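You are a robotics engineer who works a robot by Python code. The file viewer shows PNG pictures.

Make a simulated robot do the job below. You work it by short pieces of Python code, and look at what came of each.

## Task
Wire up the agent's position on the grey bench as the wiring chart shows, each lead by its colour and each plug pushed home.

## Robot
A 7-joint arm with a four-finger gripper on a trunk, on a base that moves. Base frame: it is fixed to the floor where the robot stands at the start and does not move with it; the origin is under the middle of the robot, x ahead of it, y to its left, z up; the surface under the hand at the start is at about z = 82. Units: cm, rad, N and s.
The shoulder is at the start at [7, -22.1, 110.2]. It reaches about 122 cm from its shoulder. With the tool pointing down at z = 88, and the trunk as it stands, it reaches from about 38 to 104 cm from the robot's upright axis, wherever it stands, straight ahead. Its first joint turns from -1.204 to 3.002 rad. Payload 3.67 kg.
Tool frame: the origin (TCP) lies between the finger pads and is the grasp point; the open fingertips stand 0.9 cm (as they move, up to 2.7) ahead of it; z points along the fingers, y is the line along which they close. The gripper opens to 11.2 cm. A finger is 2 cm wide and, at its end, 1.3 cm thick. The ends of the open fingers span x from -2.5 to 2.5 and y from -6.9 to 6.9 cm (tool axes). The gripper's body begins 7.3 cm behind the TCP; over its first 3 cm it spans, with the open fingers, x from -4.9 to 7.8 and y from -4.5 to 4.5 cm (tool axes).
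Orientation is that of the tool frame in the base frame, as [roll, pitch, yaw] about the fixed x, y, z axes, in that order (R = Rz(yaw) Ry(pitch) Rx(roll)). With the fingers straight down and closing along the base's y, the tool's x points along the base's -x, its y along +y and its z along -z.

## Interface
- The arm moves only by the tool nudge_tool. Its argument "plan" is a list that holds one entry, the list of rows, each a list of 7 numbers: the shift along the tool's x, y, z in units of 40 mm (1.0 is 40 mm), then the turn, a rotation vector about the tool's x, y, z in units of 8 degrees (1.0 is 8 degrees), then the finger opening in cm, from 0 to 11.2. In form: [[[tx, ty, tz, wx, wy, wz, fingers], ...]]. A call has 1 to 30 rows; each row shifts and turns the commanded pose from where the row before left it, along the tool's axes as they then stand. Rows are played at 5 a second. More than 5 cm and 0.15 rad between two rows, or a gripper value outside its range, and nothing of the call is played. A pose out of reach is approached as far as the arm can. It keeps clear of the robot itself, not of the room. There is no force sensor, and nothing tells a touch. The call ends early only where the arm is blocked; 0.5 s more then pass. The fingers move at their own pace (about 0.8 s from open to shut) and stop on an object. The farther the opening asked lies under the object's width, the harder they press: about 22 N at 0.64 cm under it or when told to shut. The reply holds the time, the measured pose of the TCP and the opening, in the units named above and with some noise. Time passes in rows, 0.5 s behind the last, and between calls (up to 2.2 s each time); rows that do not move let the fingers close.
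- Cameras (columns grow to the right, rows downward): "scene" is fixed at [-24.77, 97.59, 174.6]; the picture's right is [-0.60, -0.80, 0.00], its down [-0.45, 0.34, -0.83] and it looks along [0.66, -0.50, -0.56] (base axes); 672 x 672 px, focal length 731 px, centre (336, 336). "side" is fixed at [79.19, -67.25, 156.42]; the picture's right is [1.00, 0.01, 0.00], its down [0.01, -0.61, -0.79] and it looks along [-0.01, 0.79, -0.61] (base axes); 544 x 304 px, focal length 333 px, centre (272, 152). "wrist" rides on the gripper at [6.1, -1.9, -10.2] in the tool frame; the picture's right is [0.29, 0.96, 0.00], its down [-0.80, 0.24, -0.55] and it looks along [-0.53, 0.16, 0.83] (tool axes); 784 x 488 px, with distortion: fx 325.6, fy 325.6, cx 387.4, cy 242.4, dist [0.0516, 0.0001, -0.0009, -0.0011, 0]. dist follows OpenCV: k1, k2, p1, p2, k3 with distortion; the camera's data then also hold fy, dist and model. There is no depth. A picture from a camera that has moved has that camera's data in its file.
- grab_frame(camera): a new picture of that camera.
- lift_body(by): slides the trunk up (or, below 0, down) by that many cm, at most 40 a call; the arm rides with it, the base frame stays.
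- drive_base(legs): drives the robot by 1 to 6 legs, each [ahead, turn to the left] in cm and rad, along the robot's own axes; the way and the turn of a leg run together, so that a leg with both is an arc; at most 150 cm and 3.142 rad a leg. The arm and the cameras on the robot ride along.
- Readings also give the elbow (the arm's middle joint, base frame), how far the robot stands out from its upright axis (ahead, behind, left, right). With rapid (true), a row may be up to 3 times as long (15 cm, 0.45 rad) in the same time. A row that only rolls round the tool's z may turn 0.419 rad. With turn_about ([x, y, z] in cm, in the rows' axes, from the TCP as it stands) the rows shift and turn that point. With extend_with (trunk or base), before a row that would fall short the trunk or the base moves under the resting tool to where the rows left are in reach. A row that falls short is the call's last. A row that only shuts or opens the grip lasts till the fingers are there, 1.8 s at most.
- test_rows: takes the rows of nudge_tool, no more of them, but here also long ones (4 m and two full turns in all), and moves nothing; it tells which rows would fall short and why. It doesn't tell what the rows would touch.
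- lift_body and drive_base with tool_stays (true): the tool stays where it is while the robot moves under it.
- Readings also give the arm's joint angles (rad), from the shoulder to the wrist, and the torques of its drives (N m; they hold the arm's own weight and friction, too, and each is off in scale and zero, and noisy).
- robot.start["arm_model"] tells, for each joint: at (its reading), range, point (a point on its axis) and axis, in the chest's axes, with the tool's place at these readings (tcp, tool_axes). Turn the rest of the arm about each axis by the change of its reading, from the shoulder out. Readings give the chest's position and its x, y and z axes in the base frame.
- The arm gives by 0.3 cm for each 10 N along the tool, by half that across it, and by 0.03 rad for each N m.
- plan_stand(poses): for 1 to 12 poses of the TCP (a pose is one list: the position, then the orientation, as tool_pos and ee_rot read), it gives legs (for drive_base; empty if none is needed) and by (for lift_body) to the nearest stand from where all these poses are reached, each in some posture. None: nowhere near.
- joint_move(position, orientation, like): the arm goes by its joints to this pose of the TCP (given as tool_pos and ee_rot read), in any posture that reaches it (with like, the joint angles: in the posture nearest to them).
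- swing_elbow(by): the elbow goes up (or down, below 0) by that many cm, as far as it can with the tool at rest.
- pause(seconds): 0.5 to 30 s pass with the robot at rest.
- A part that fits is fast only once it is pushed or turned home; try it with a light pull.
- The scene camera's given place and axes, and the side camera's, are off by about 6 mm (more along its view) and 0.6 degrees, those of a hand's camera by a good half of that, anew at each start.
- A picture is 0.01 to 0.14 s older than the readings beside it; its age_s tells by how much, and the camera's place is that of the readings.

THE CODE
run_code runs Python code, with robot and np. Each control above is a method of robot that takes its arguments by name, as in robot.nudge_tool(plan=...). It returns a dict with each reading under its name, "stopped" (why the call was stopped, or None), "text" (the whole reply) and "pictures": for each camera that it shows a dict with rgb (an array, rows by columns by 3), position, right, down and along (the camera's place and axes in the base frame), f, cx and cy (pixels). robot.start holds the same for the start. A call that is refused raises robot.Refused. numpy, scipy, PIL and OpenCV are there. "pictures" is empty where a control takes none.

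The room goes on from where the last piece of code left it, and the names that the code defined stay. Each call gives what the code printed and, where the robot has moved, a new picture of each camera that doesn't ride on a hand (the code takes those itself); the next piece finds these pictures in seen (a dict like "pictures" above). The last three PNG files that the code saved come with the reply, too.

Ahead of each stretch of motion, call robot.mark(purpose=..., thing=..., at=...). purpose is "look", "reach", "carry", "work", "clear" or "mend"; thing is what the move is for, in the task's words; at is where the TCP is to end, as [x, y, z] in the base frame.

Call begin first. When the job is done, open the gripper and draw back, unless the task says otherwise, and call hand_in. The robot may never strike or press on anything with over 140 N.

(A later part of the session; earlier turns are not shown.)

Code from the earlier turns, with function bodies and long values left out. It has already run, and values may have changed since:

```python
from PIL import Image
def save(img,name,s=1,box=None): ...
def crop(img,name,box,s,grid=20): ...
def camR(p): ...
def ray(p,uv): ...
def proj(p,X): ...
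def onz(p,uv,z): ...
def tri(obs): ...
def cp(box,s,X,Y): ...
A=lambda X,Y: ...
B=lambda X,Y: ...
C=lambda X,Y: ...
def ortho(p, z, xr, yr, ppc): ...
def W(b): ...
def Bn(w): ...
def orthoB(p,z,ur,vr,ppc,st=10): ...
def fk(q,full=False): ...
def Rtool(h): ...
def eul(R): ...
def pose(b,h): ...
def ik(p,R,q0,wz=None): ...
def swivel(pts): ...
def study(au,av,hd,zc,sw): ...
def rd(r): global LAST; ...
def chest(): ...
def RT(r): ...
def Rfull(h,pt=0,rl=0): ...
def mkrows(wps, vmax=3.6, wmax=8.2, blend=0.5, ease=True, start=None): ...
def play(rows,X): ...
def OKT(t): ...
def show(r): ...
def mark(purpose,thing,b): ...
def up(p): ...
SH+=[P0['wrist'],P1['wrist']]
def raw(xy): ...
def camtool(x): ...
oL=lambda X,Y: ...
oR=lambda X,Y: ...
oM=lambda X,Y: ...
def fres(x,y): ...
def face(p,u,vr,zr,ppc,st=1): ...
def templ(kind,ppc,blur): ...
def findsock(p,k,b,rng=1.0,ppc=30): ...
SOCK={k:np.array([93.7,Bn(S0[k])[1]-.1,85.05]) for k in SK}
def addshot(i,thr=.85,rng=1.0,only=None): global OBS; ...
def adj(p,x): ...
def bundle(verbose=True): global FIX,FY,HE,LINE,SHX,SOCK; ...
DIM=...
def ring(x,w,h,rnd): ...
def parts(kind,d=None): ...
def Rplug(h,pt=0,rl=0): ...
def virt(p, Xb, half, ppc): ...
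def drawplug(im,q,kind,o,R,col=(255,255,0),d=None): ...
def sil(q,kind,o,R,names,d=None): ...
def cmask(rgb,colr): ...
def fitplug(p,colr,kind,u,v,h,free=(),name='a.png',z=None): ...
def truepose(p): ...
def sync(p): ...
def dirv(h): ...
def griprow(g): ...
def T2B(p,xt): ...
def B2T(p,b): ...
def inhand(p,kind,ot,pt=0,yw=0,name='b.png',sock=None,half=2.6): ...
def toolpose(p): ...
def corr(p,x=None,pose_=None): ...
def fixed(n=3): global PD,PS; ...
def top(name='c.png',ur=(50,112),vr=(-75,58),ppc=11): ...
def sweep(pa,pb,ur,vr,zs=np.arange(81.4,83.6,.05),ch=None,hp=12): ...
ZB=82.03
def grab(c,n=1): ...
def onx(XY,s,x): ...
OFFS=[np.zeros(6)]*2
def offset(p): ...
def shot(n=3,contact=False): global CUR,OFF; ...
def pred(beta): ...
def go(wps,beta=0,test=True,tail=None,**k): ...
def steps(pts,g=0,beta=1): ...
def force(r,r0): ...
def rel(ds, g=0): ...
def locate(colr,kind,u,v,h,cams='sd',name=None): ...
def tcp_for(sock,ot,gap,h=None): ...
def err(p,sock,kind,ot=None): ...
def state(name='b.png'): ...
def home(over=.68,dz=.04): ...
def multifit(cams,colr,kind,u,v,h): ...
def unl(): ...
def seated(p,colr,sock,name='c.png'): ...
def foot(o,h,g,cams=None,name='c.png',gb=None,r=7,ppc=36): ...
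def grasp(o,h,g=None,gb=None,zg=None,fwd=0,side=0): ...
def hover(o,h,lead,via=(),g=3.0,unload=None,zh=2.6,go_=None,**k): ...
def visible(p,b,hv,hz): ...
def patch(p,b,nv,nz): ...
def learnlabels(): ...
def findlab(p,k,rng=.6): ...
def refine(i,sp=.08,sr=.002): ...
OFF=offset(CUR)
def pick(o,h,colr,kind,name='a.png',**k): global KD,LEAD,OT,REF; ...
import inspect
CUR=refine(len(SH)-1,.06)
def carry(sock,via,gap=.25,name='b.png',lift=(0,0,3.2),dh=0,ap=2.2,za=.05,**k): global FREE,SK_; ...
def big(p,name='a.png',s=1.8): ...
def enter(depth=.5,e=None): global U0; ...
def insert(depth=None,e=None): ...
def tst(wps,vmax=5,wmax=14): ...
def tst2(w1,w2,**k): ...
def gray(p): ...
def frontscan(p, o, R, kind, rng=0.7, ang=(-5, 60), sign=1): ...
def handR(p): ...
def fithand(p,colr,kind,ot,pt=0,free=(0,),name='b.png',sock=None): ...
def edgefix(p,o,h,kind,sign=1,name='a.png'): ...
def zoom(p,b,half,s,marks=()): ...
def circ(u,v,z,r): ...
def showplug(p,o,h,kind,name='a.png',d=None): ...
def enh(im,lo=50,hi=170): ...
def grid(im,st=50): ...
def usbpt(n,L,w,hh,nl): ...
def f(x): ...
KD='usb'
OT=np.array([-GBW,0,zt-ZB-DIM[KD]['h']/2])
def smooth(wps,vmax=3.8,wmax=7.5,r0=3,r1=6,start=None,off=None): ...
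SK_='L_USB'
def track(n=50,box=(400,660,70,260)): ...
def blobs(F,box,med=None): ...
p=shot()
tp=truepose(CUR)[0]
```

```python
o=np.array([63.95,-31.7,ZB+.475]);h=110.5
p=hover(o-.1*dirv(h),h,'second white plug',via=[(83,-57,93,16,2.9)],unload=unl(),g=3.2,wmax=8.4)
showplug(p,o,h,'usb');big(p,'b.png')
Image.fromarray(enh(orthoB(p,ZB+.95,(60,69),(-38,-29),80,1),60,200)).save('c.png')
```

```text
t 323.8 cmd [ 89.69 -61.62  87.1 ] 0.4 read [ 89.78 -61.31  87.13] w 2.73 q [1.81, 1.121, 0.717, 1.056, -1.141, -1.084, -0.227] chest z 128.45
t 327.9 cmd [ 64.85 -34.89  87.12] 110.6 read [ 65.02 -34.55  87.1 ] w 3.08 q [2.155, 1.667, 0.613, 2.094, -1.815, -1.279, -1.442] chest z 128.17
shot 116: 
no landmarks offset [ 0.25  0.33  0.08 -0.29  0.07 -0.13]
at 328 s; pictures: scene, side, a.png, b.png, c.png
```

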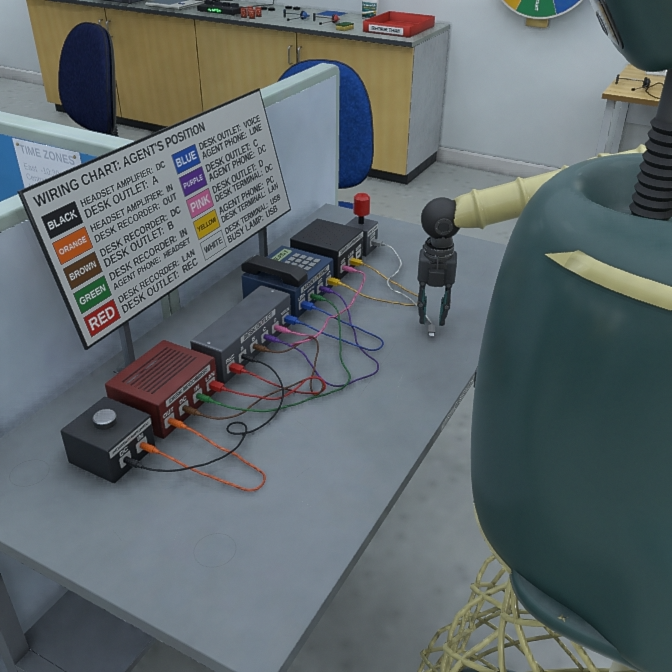

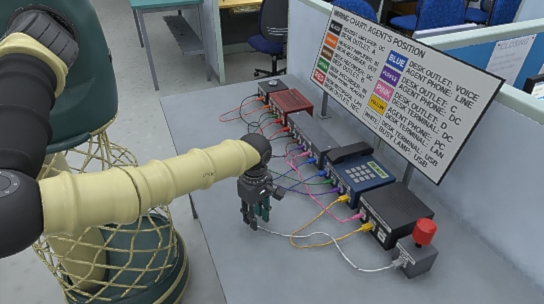

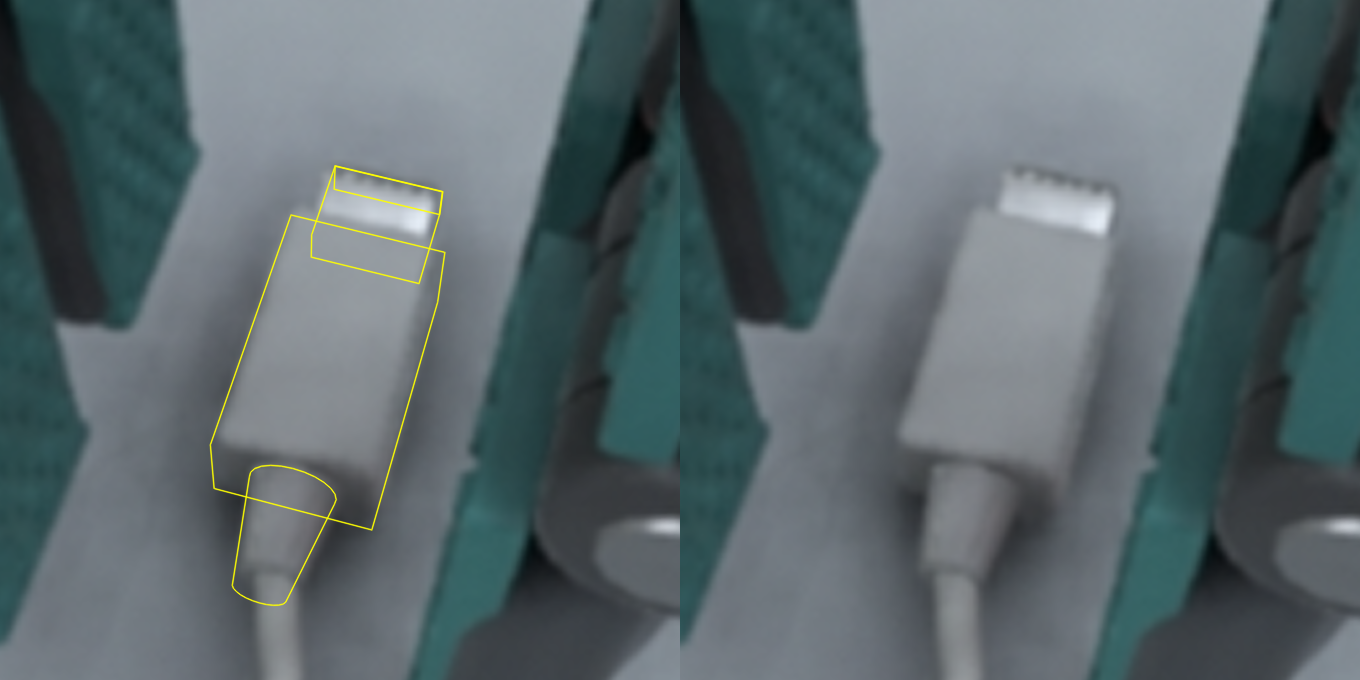

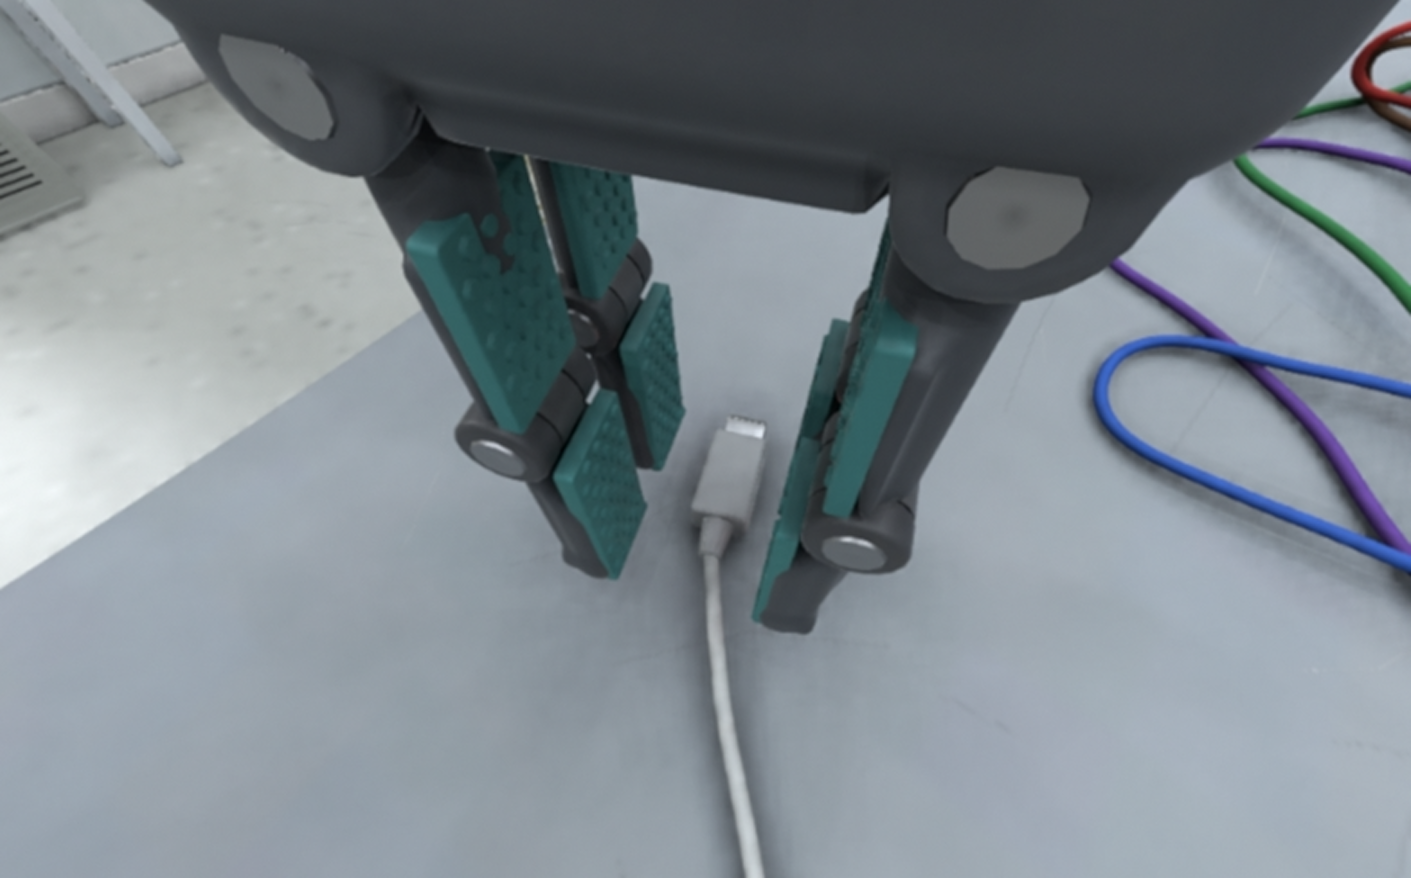

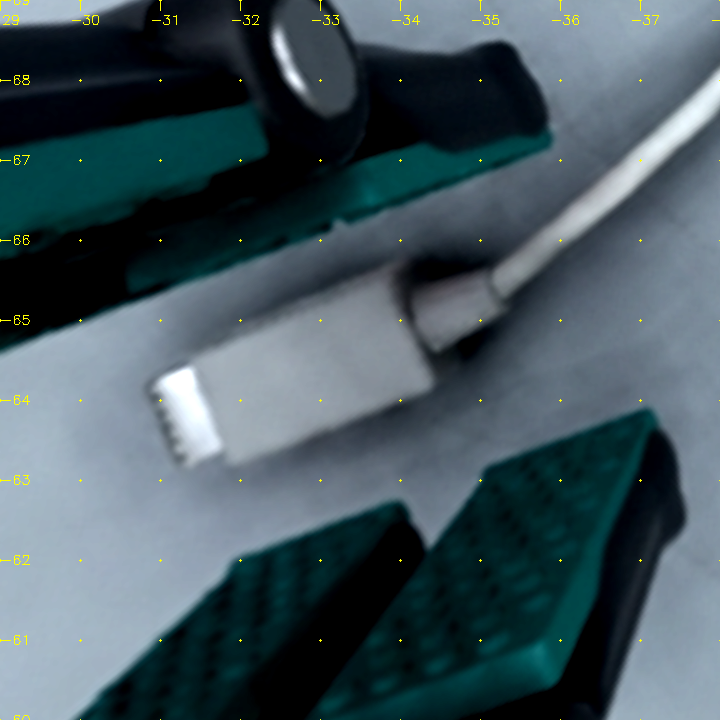

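```python
o=np.array([63.9,-31.63,ZB+.475]);h=112.3
p=grasp(o,h,gb=3.15);w=LAST['gripper_width'];zt=truepose(p)[0][2];print(w,zt)
if zt<84.85: zt=.5*zt+.5*84.76
OT=np.array([-3.15,0,zt-ZB-DIM[KD]['h']/2]);print(OT,B2T(p,o))
print(frontscan(p,T2B(p,OT),handR(p),'usb',rng=.45,sign=1))
inhand(p,KD,OT,0,0,name='a.png')
```

```text
t 329.3 cmd [ 64.87 -34.86  84.57] 112.5 read [ 65.14 -34.58  84.66] w 1.59 q [2.129, 1.632, 0.572, 2.07, -1.824, -1.204, -1.468] chest z 128.17
shot 117: 
no landmarks offset [ 0.3   0.24  0.17  0.07 -0.03 -0.02]
1.59 84.7459964894402
[-3.15        0.          2.24799824] [-3.24300494  0.02125766  2.24245779]
(np.float64(0.1400000000000005), np.float64(78.12608991350487))
at 329 s; pictures: scene, side, a.png
```

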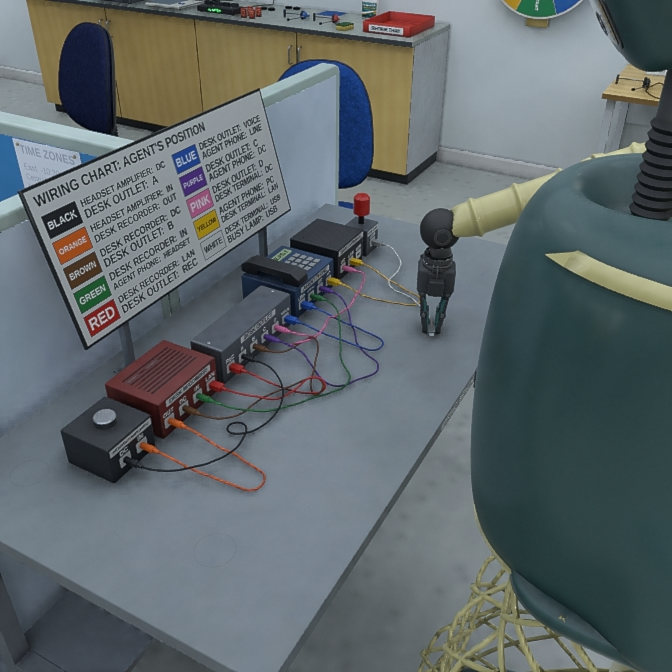

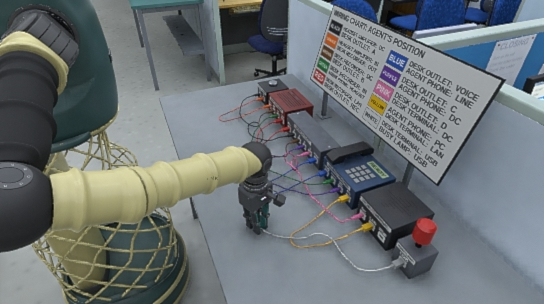

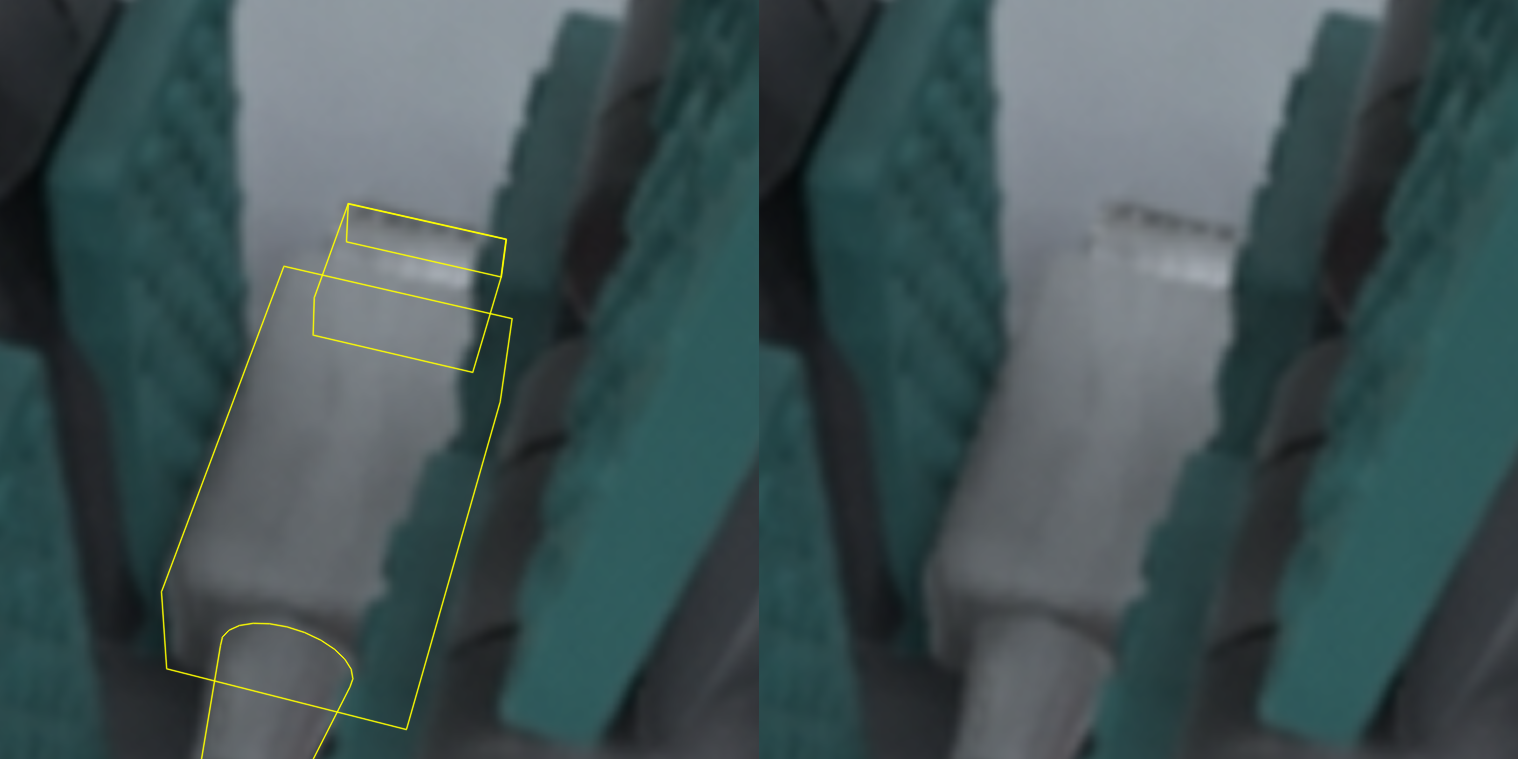

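```python
OT[0]=-3.26
OFFS.extend([np.array([.15,.25,.22,-.12,0,0])]*10)
WSIGN=-1
p=carry('T_USB',[(67,-43,92,70),(75,-51,94,22),(84.5,-53.1,91,2)],lift=(.2,-.8,3.2),dh=-5,gap=.35,ap=1.5,za=.12,vmax=3.0,wmax=8.2)
big(p);top(ur=(48,104),vr=(-75,0),ppc=14)
```

```text
t 334.3 cmd [ 89.05 -53.34  87.17] 0.4 read [ 89.17 -53.47  86.82] w 1.59 q [1.876, 1.136, 0.674, 1.239, -1.215, -1.045, -0.066] chest z 127.9
shot 118: 
labels ['PH_DC', 'PH_PC'] refined by [ 0.06 -0.03  0.  ] res 0.2
offset [ 0.2  -0.03 -0.29 -0.12  0.13  0.11]
in hand (edge) [-3.33  0.    2.25] strength 98
moved in hand -0.07
tip-socket [-0.31 -0.28 -0.52] body front gap 1.21
at 334 s; pictures: scene, side, b.png, a.png, c.png
```

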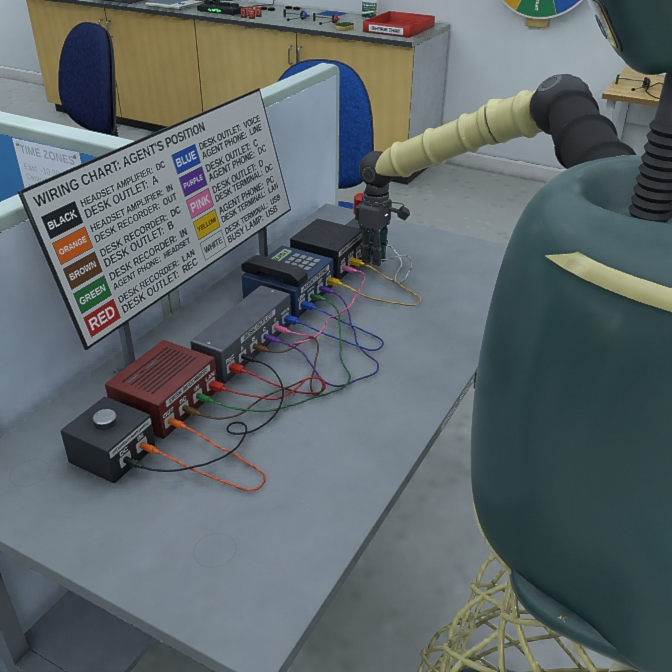

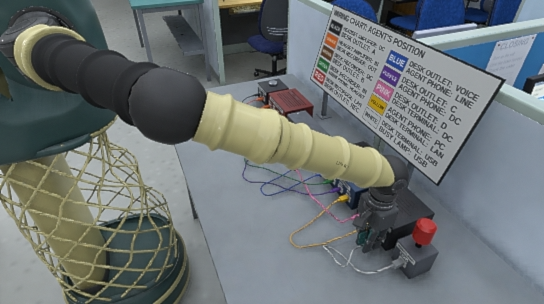

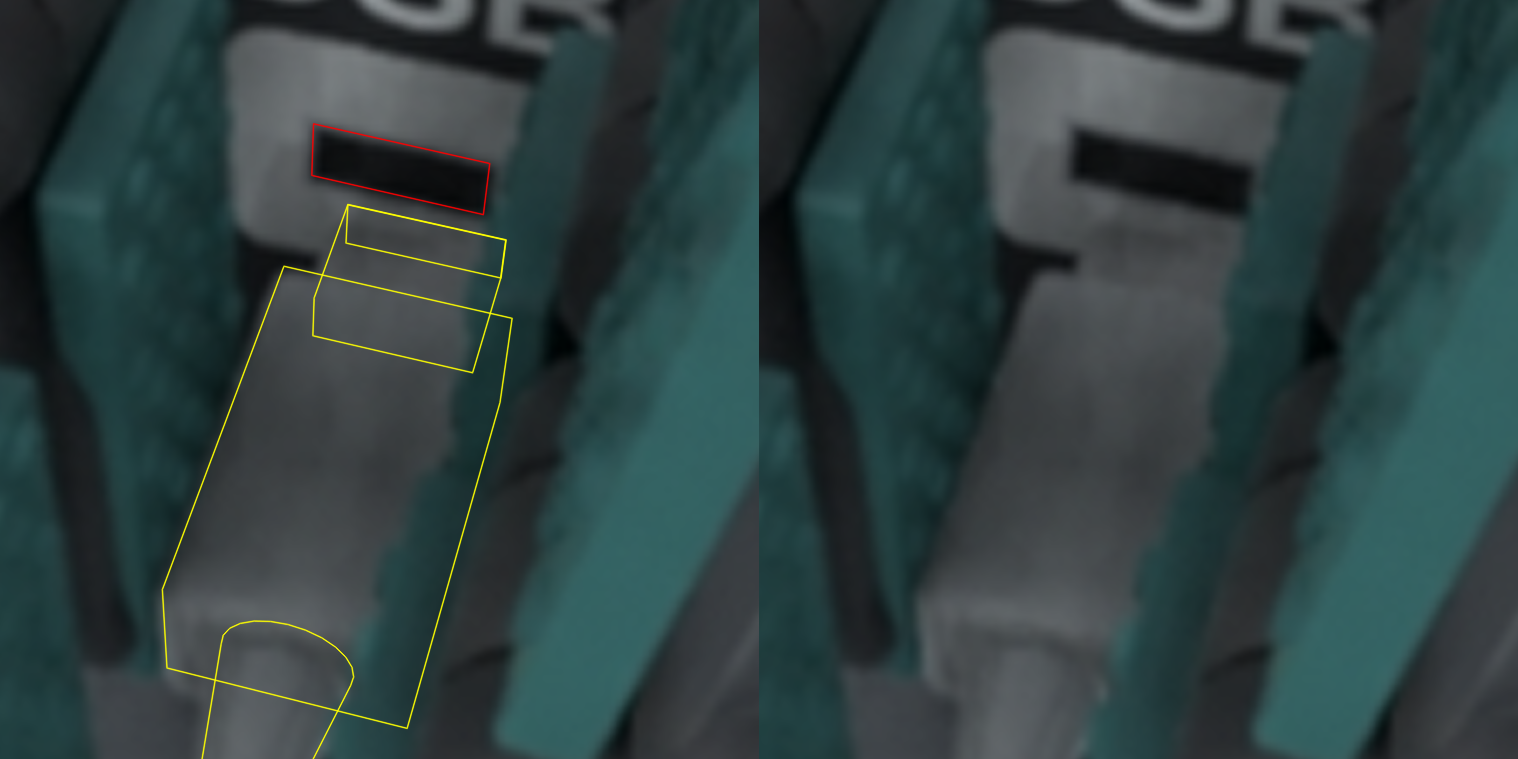

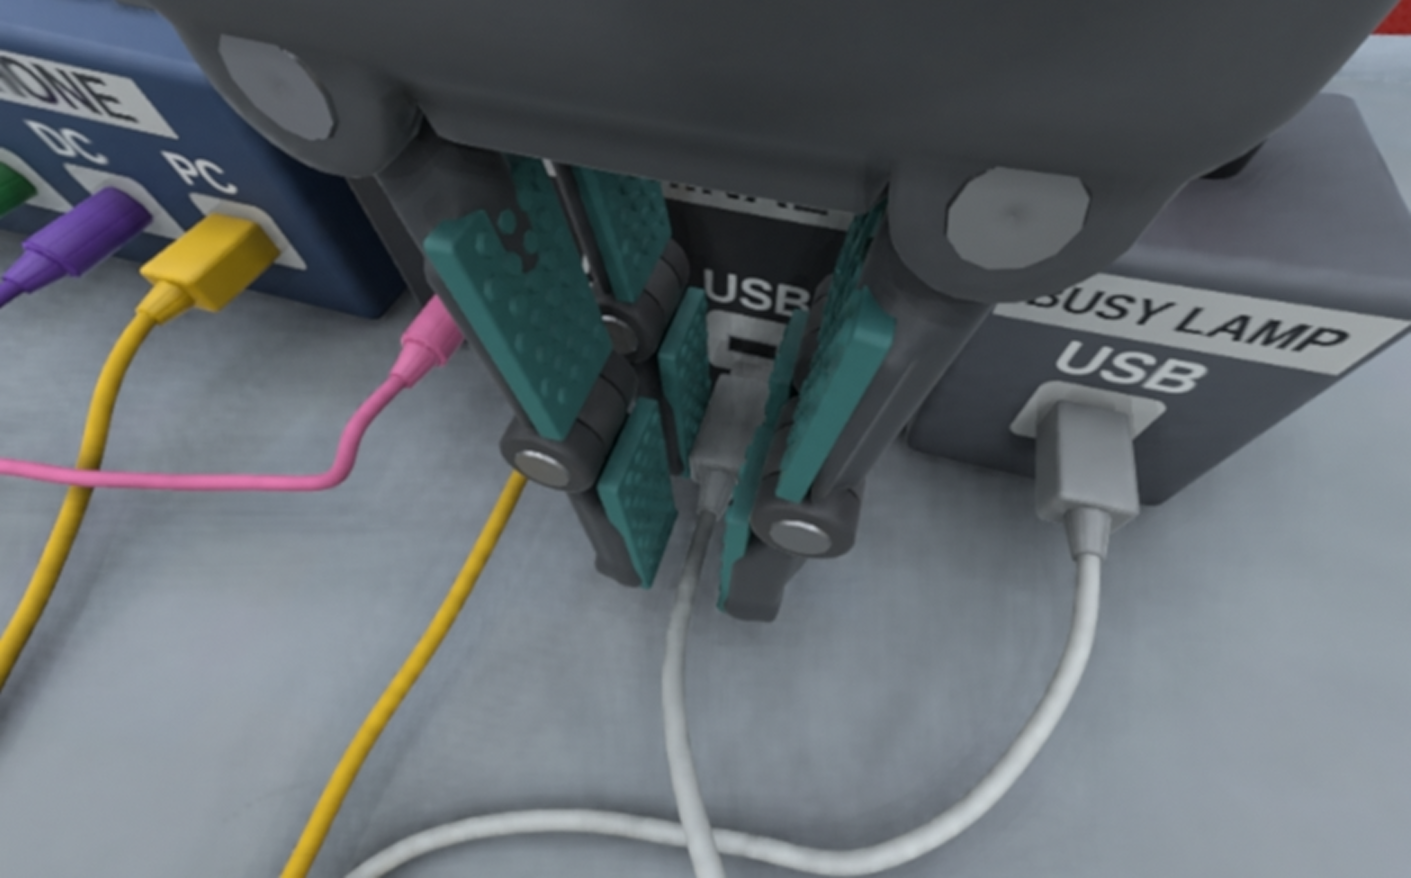

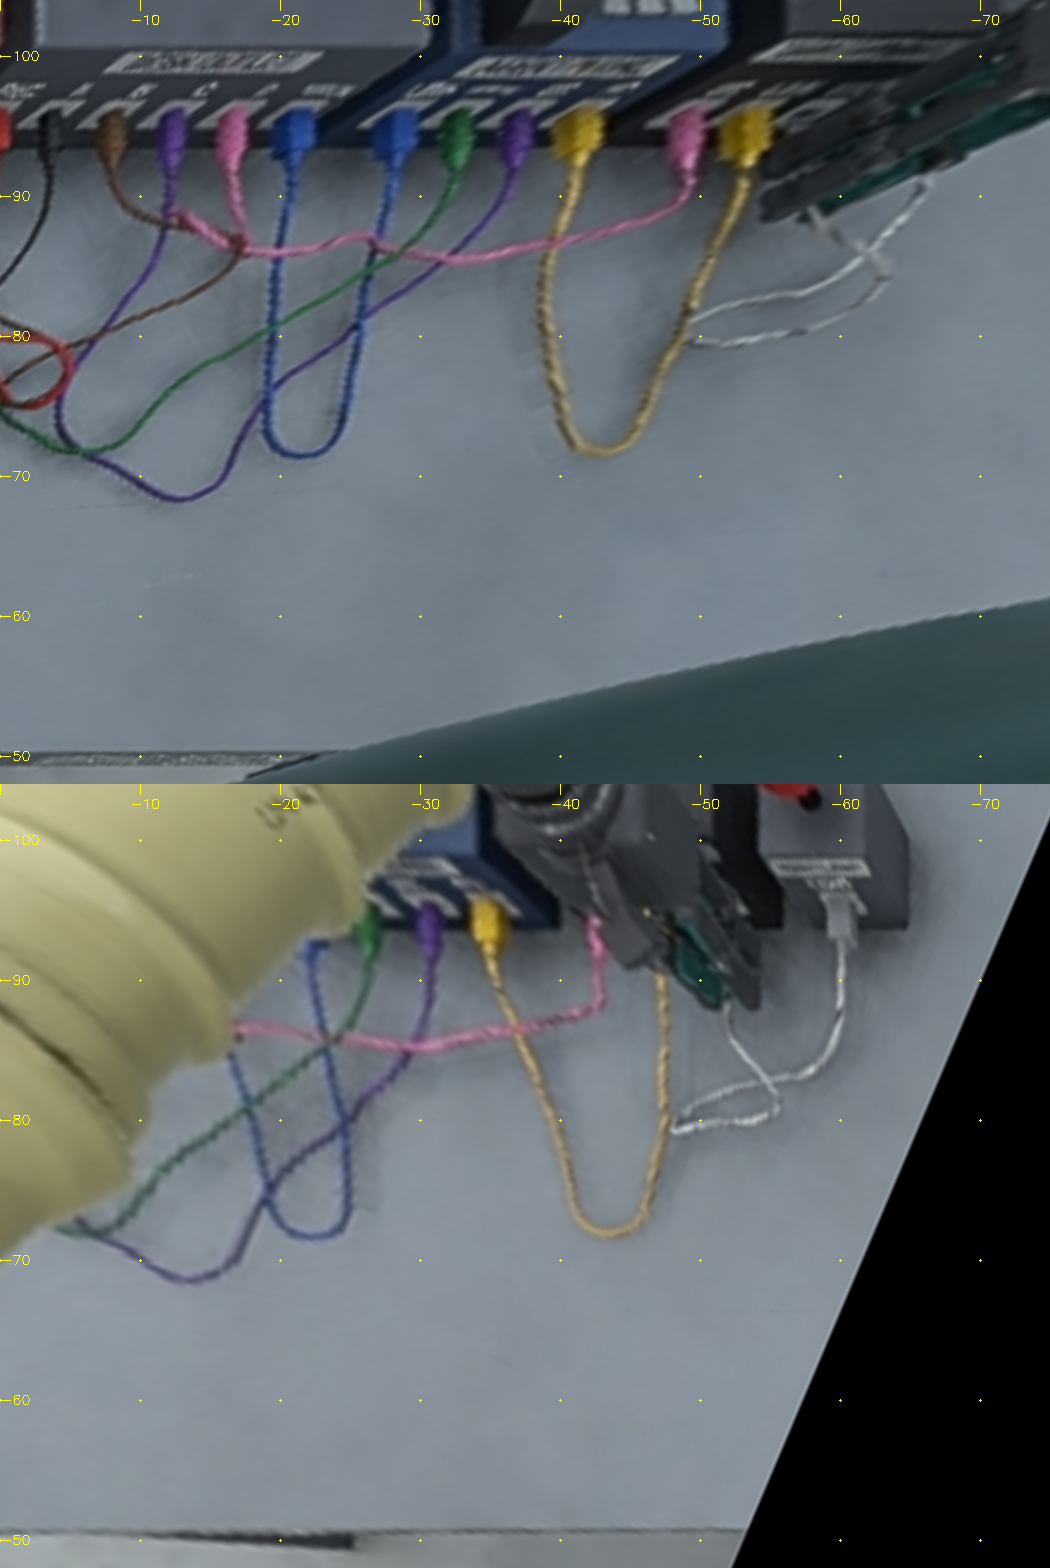

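```python
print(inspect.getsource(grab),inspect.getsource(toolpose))
OFFS.pop()
p=shot();inhand(p,KD,OT,0,0,name='b.png',sock=SK_);err(p,SK_,KD);print(Bn(toolpose(SH[-2])[0]),Bn(toolpose(SH[-1])[0]))
```

```text
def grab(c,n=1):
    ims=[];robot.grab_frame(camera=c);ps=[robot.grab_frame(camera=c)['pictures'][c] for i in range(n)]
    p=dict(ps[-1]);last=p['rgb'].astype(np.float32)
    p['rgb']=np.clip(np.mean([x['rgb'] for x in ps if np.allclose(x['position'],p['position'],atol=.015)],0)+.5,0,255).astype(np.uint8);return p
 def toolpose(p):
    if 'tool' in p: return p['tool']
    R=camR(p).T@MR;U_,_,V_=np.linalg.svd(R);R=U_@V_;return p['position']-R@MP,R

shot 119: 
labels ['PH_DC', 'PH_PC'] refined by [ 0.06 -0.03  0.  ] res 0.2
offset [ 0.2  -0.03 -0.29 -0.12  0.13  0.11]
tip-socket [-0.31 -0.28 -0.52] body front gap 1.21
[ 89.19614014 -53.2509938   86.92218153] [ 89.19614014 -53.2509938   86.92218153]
at 334 s; pictures: b.png
```

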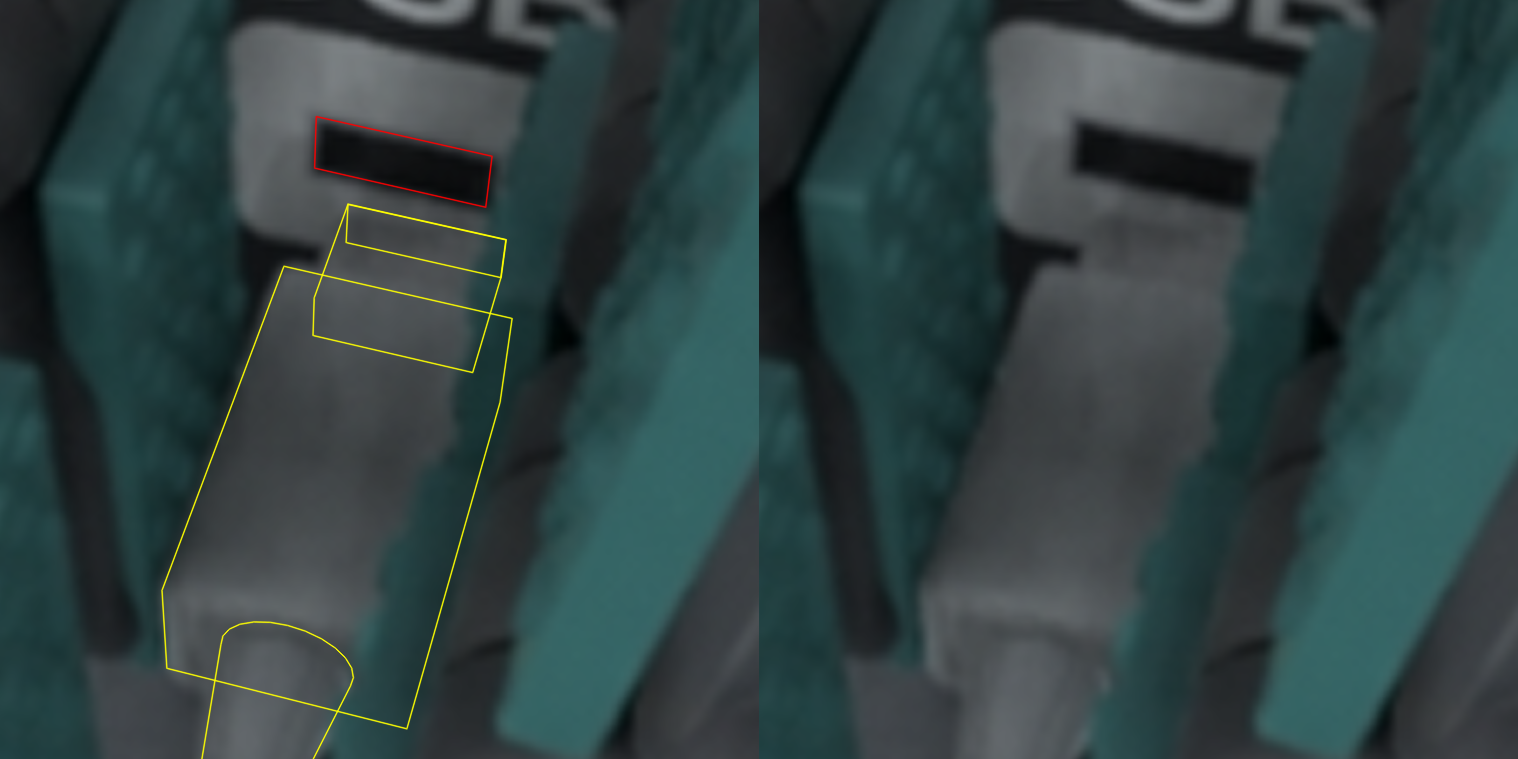

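```python
rel([(0,.11,.2),(0,.09,.16)])
p=shot();FREE=LAST;inhand(p,KD,OT,0,0,name='b.png',sock=SK_);err(p,SK_,KD)
```

```text
t 335.9 cmd [ 89.05 -53.14  87.53] 0.4 read [ 89.26 -52.69  87.55] w 1.59 q [1.864, 1.152, 0.716, 1.262, -1.255, -1.063, -0.037] chest z 128.3
shot 120: 
labels ['PH_DC', 'PH_PC'] refined by [0.06 0.01 0.06] res 0.4
offset [0.22 0.53 0.04 0.03 0.05 0.27]
tip-socket [-0.28  0.49  0.17] body front gap 1.18
at 336 s; pictures: scene, side, b.png
```

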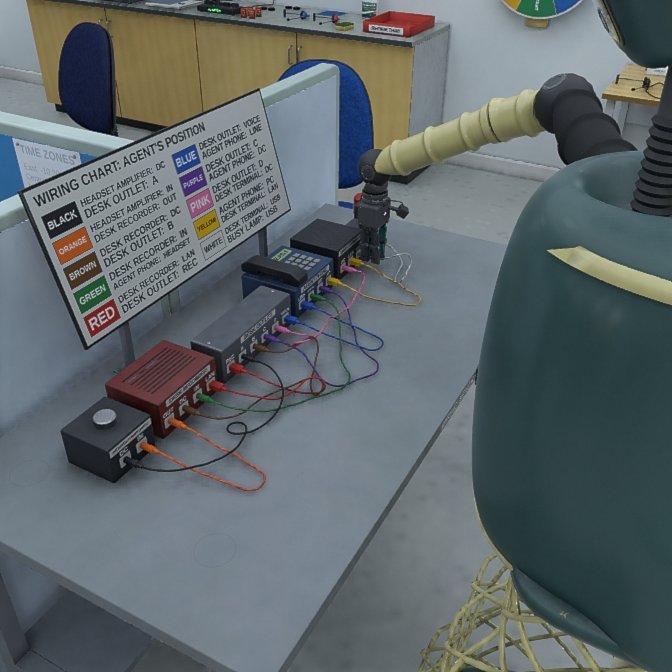

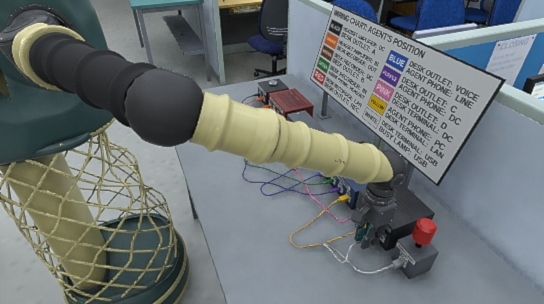

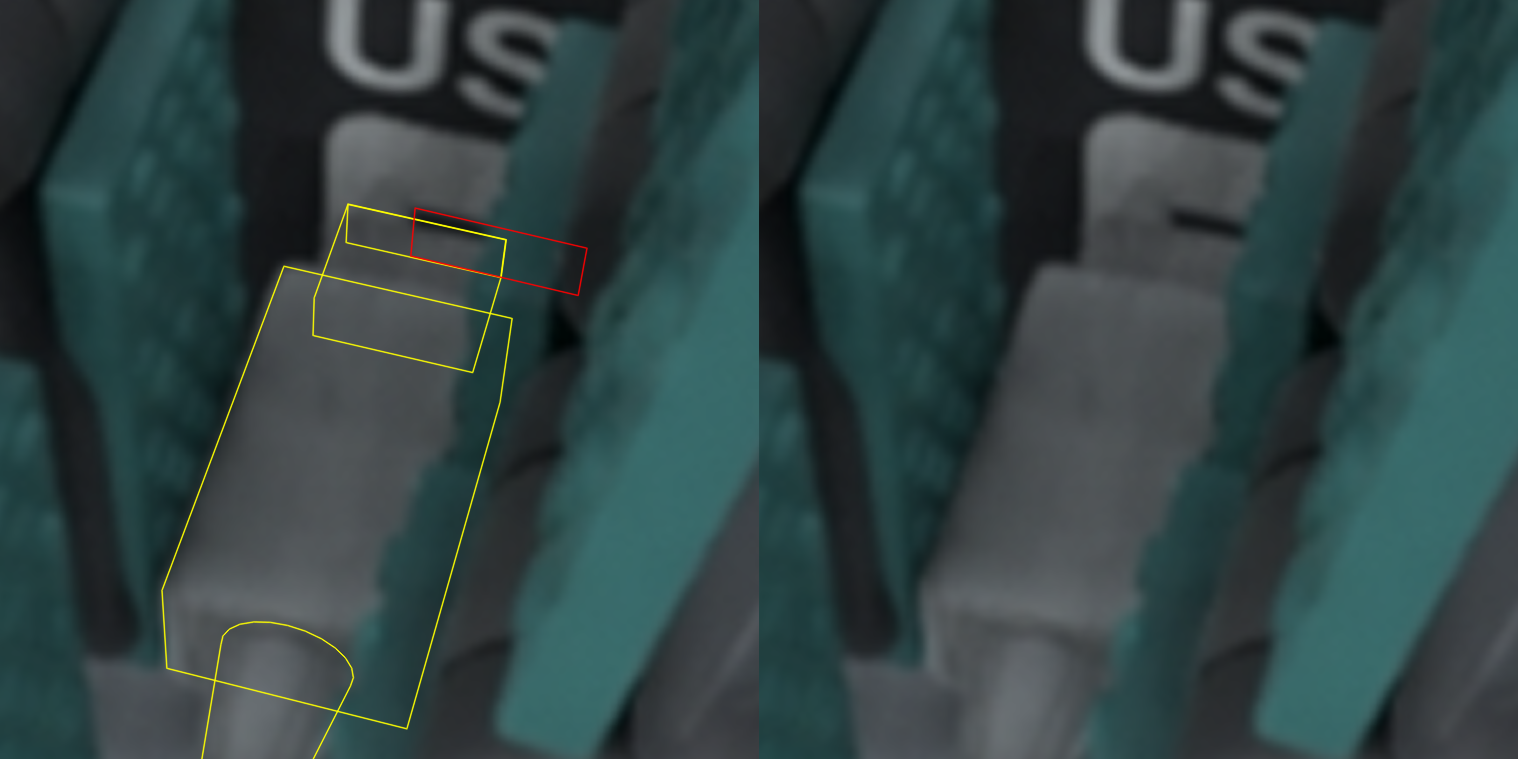

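```python
rel([(0,-.15,-.12),(0,-.14,-.1)])
p=shot();FREE=LAST;inhand(p,KD,OT,0,0,name='b.png',sock=SK_);err(p,SK_,KD)
```

```text
t 337.4 cmd [ 89.05 -53.43  87.31] 0.4 read [ 89.22 -53.09  87.27] w 1.59 q [1.859, 1.15, 0.716, 1.25, -1.246, -1.061, -0.051] chest z 128.2
shot 121: 
labels ['PH_DC', 'PH_PC'] refined by [-0.03  0.02  0.  ] res 0.1
offset [ 0.19  0.31  0.03 -0.    0.13  0.2 ]
tip-socket [-0.31 -0.02 -0.06] body front gap 1.21
at 337 s; pictures: scene, side, b.png
```

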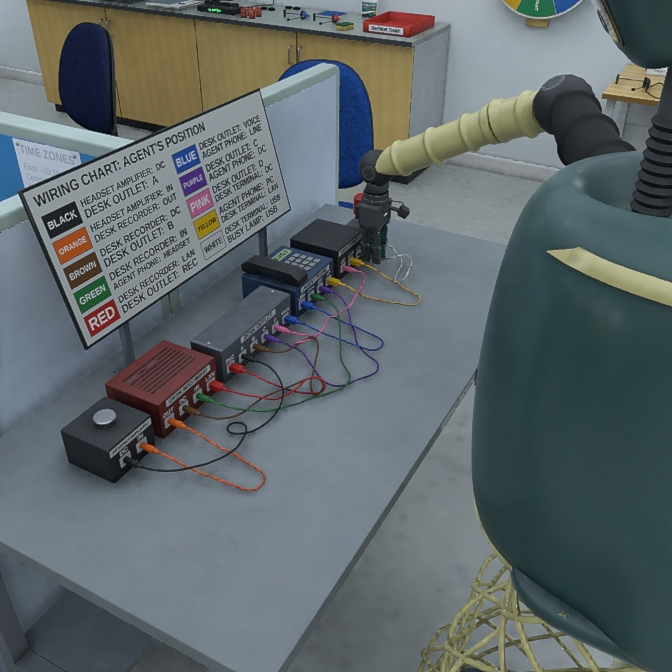

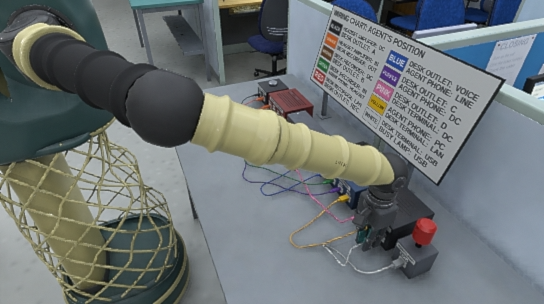

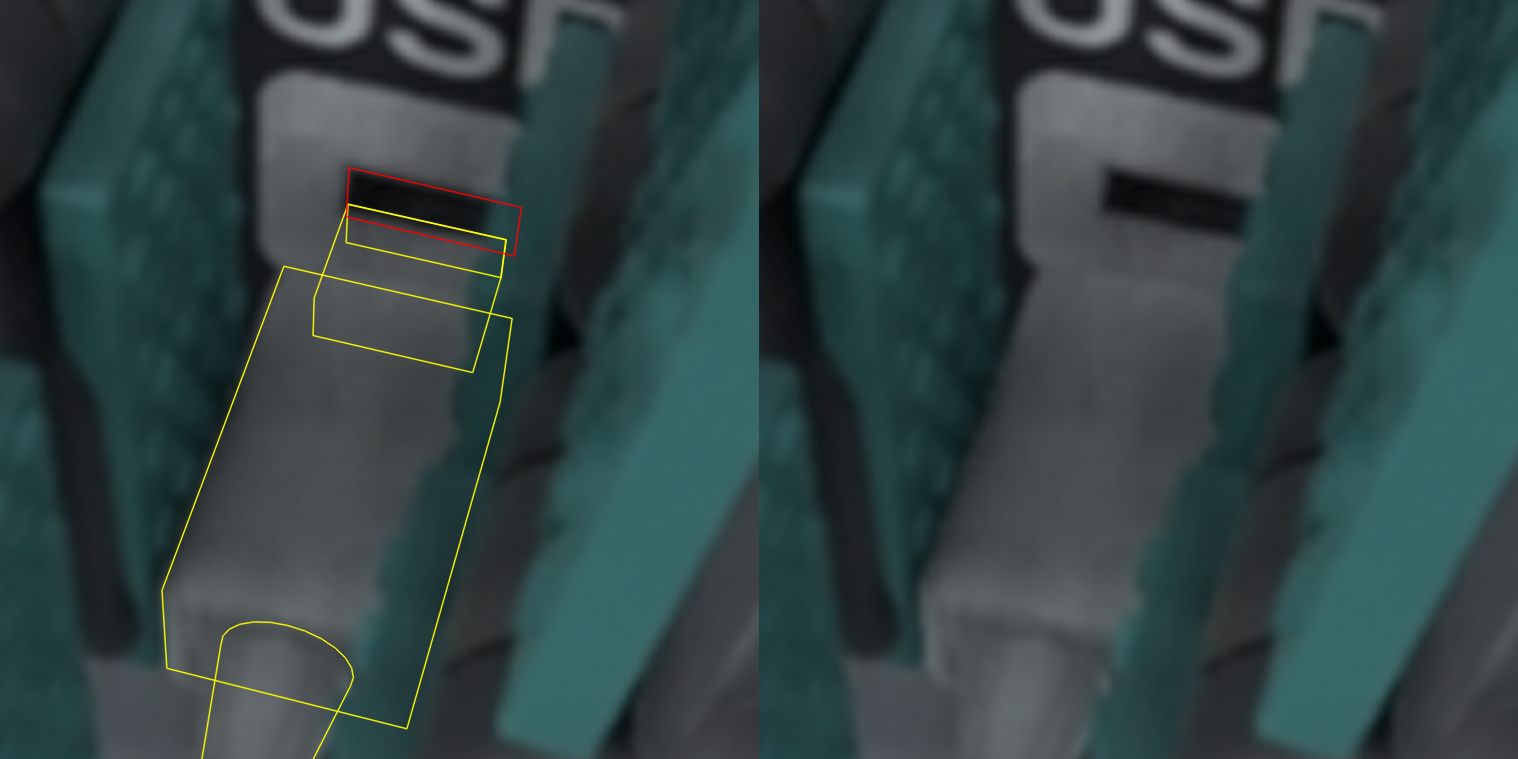

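```python
g,s_,d=enter(.55,(-.31,0,0))
```

```text
t 338.7 cmd [ 89.91 -53.43  87.31] 0.4 read [ 89.95 -53.29  87.47] w 1.59 q [1.854, 1.133, 0.716, 1.234, -1.232, -1.068, -0.047] chest z 128.35
shot 122: 
labels ['PH_DC', 'PH_PC'] refined by [-0.    0.06  0.05] res 0.7
offset [-0.05  0.27  0.14 -0.25  0.41 -0.03]
in hand (edge) [-3.29  0.    2.25] strength 81
   => gap 0.58  side -0.07  up 0.04  slip -0.03  w 1.59 F [6.2 3.3 0.6]
at 339 s; pictures: scene, side, a.png
```

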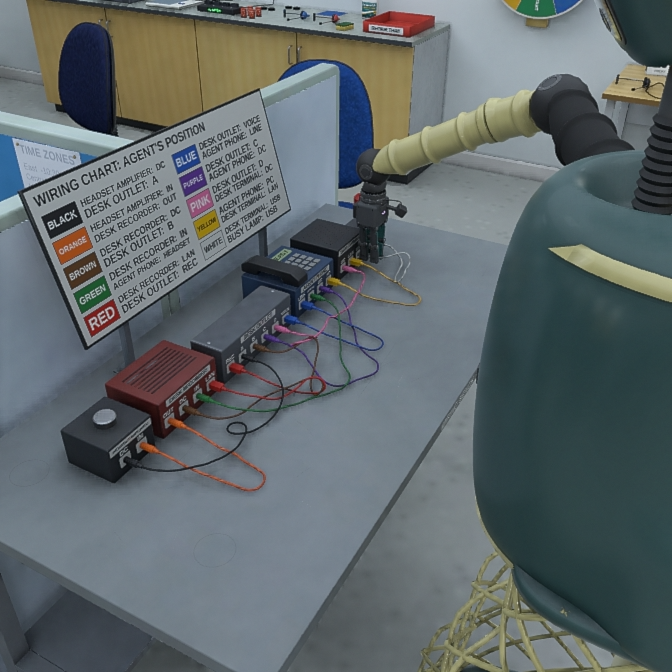

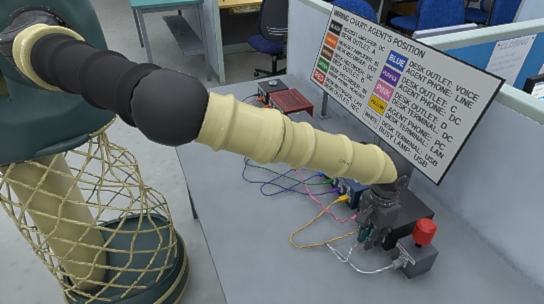

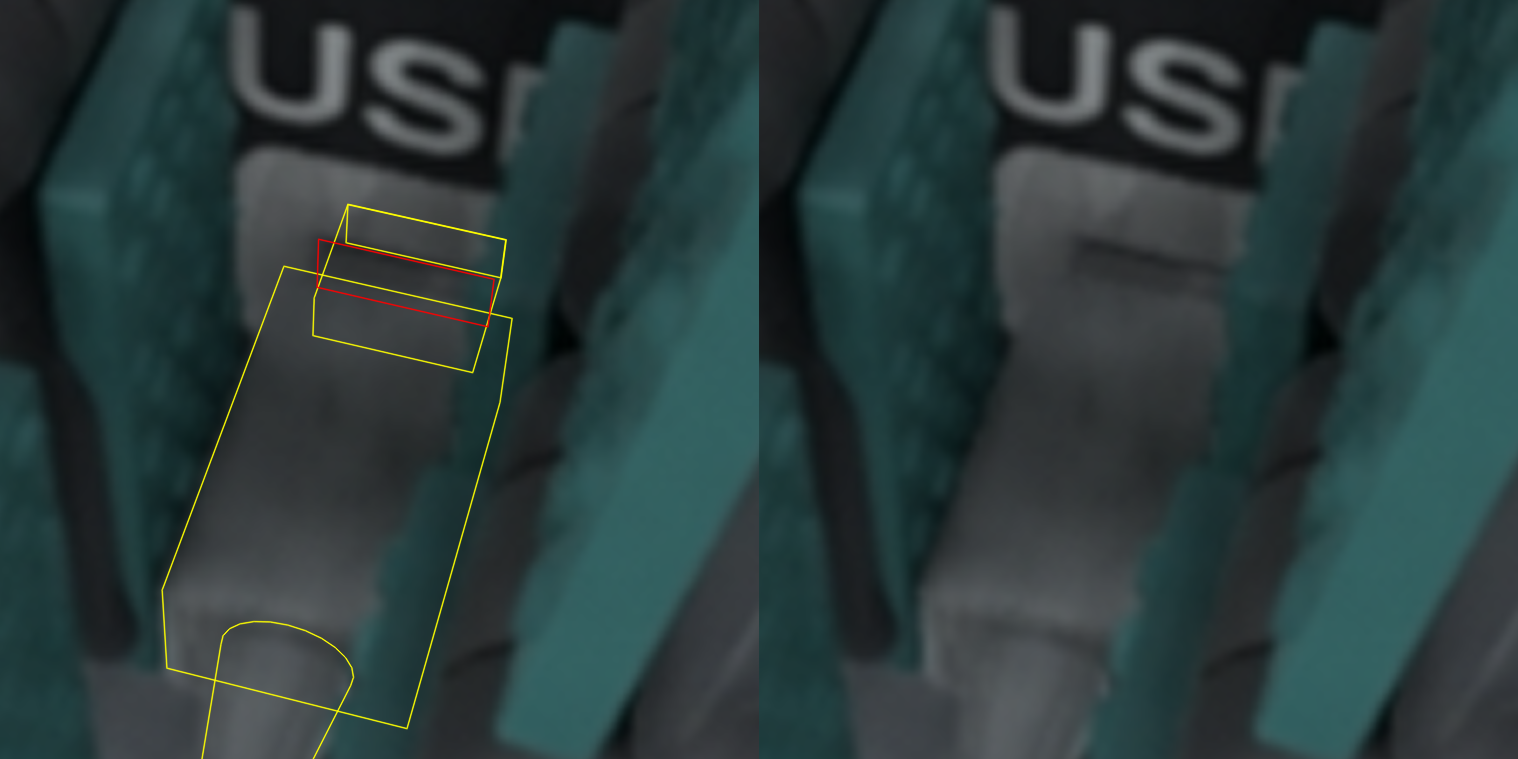

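```python
home(over=.75,dz=.02)
print(T2B(CUR,OT)-SOCK[SK_]);big(CUR,'a.png')
```

```text
t 339.7 cmd [ 91.01 -53.43  87.33] 0.4 read [ 90.59 -53.13  87.29] w 1.59 q [1.841, 1.11, 0.717, 1.206, -1.21, -1.08, -0.061] chest z 128.19
shot 123: 
labels ['PH_PC'] refined by [0.02 0.01 0.04] res 0.2
offset [-0.54  0.34  0.1  -0.28  1.11 -0.24]
in hand (edge) [-3.09  0.    2.25] strength 14
   => gap 0.19  side 0.00  up -0.02  slip 0.17  w 1.59 F [21.5 -1.8  0.5]
[-0.01975315  0.00530439  0.06874528]
at 340 s; pictures: scene, side, b.png, a.png
```

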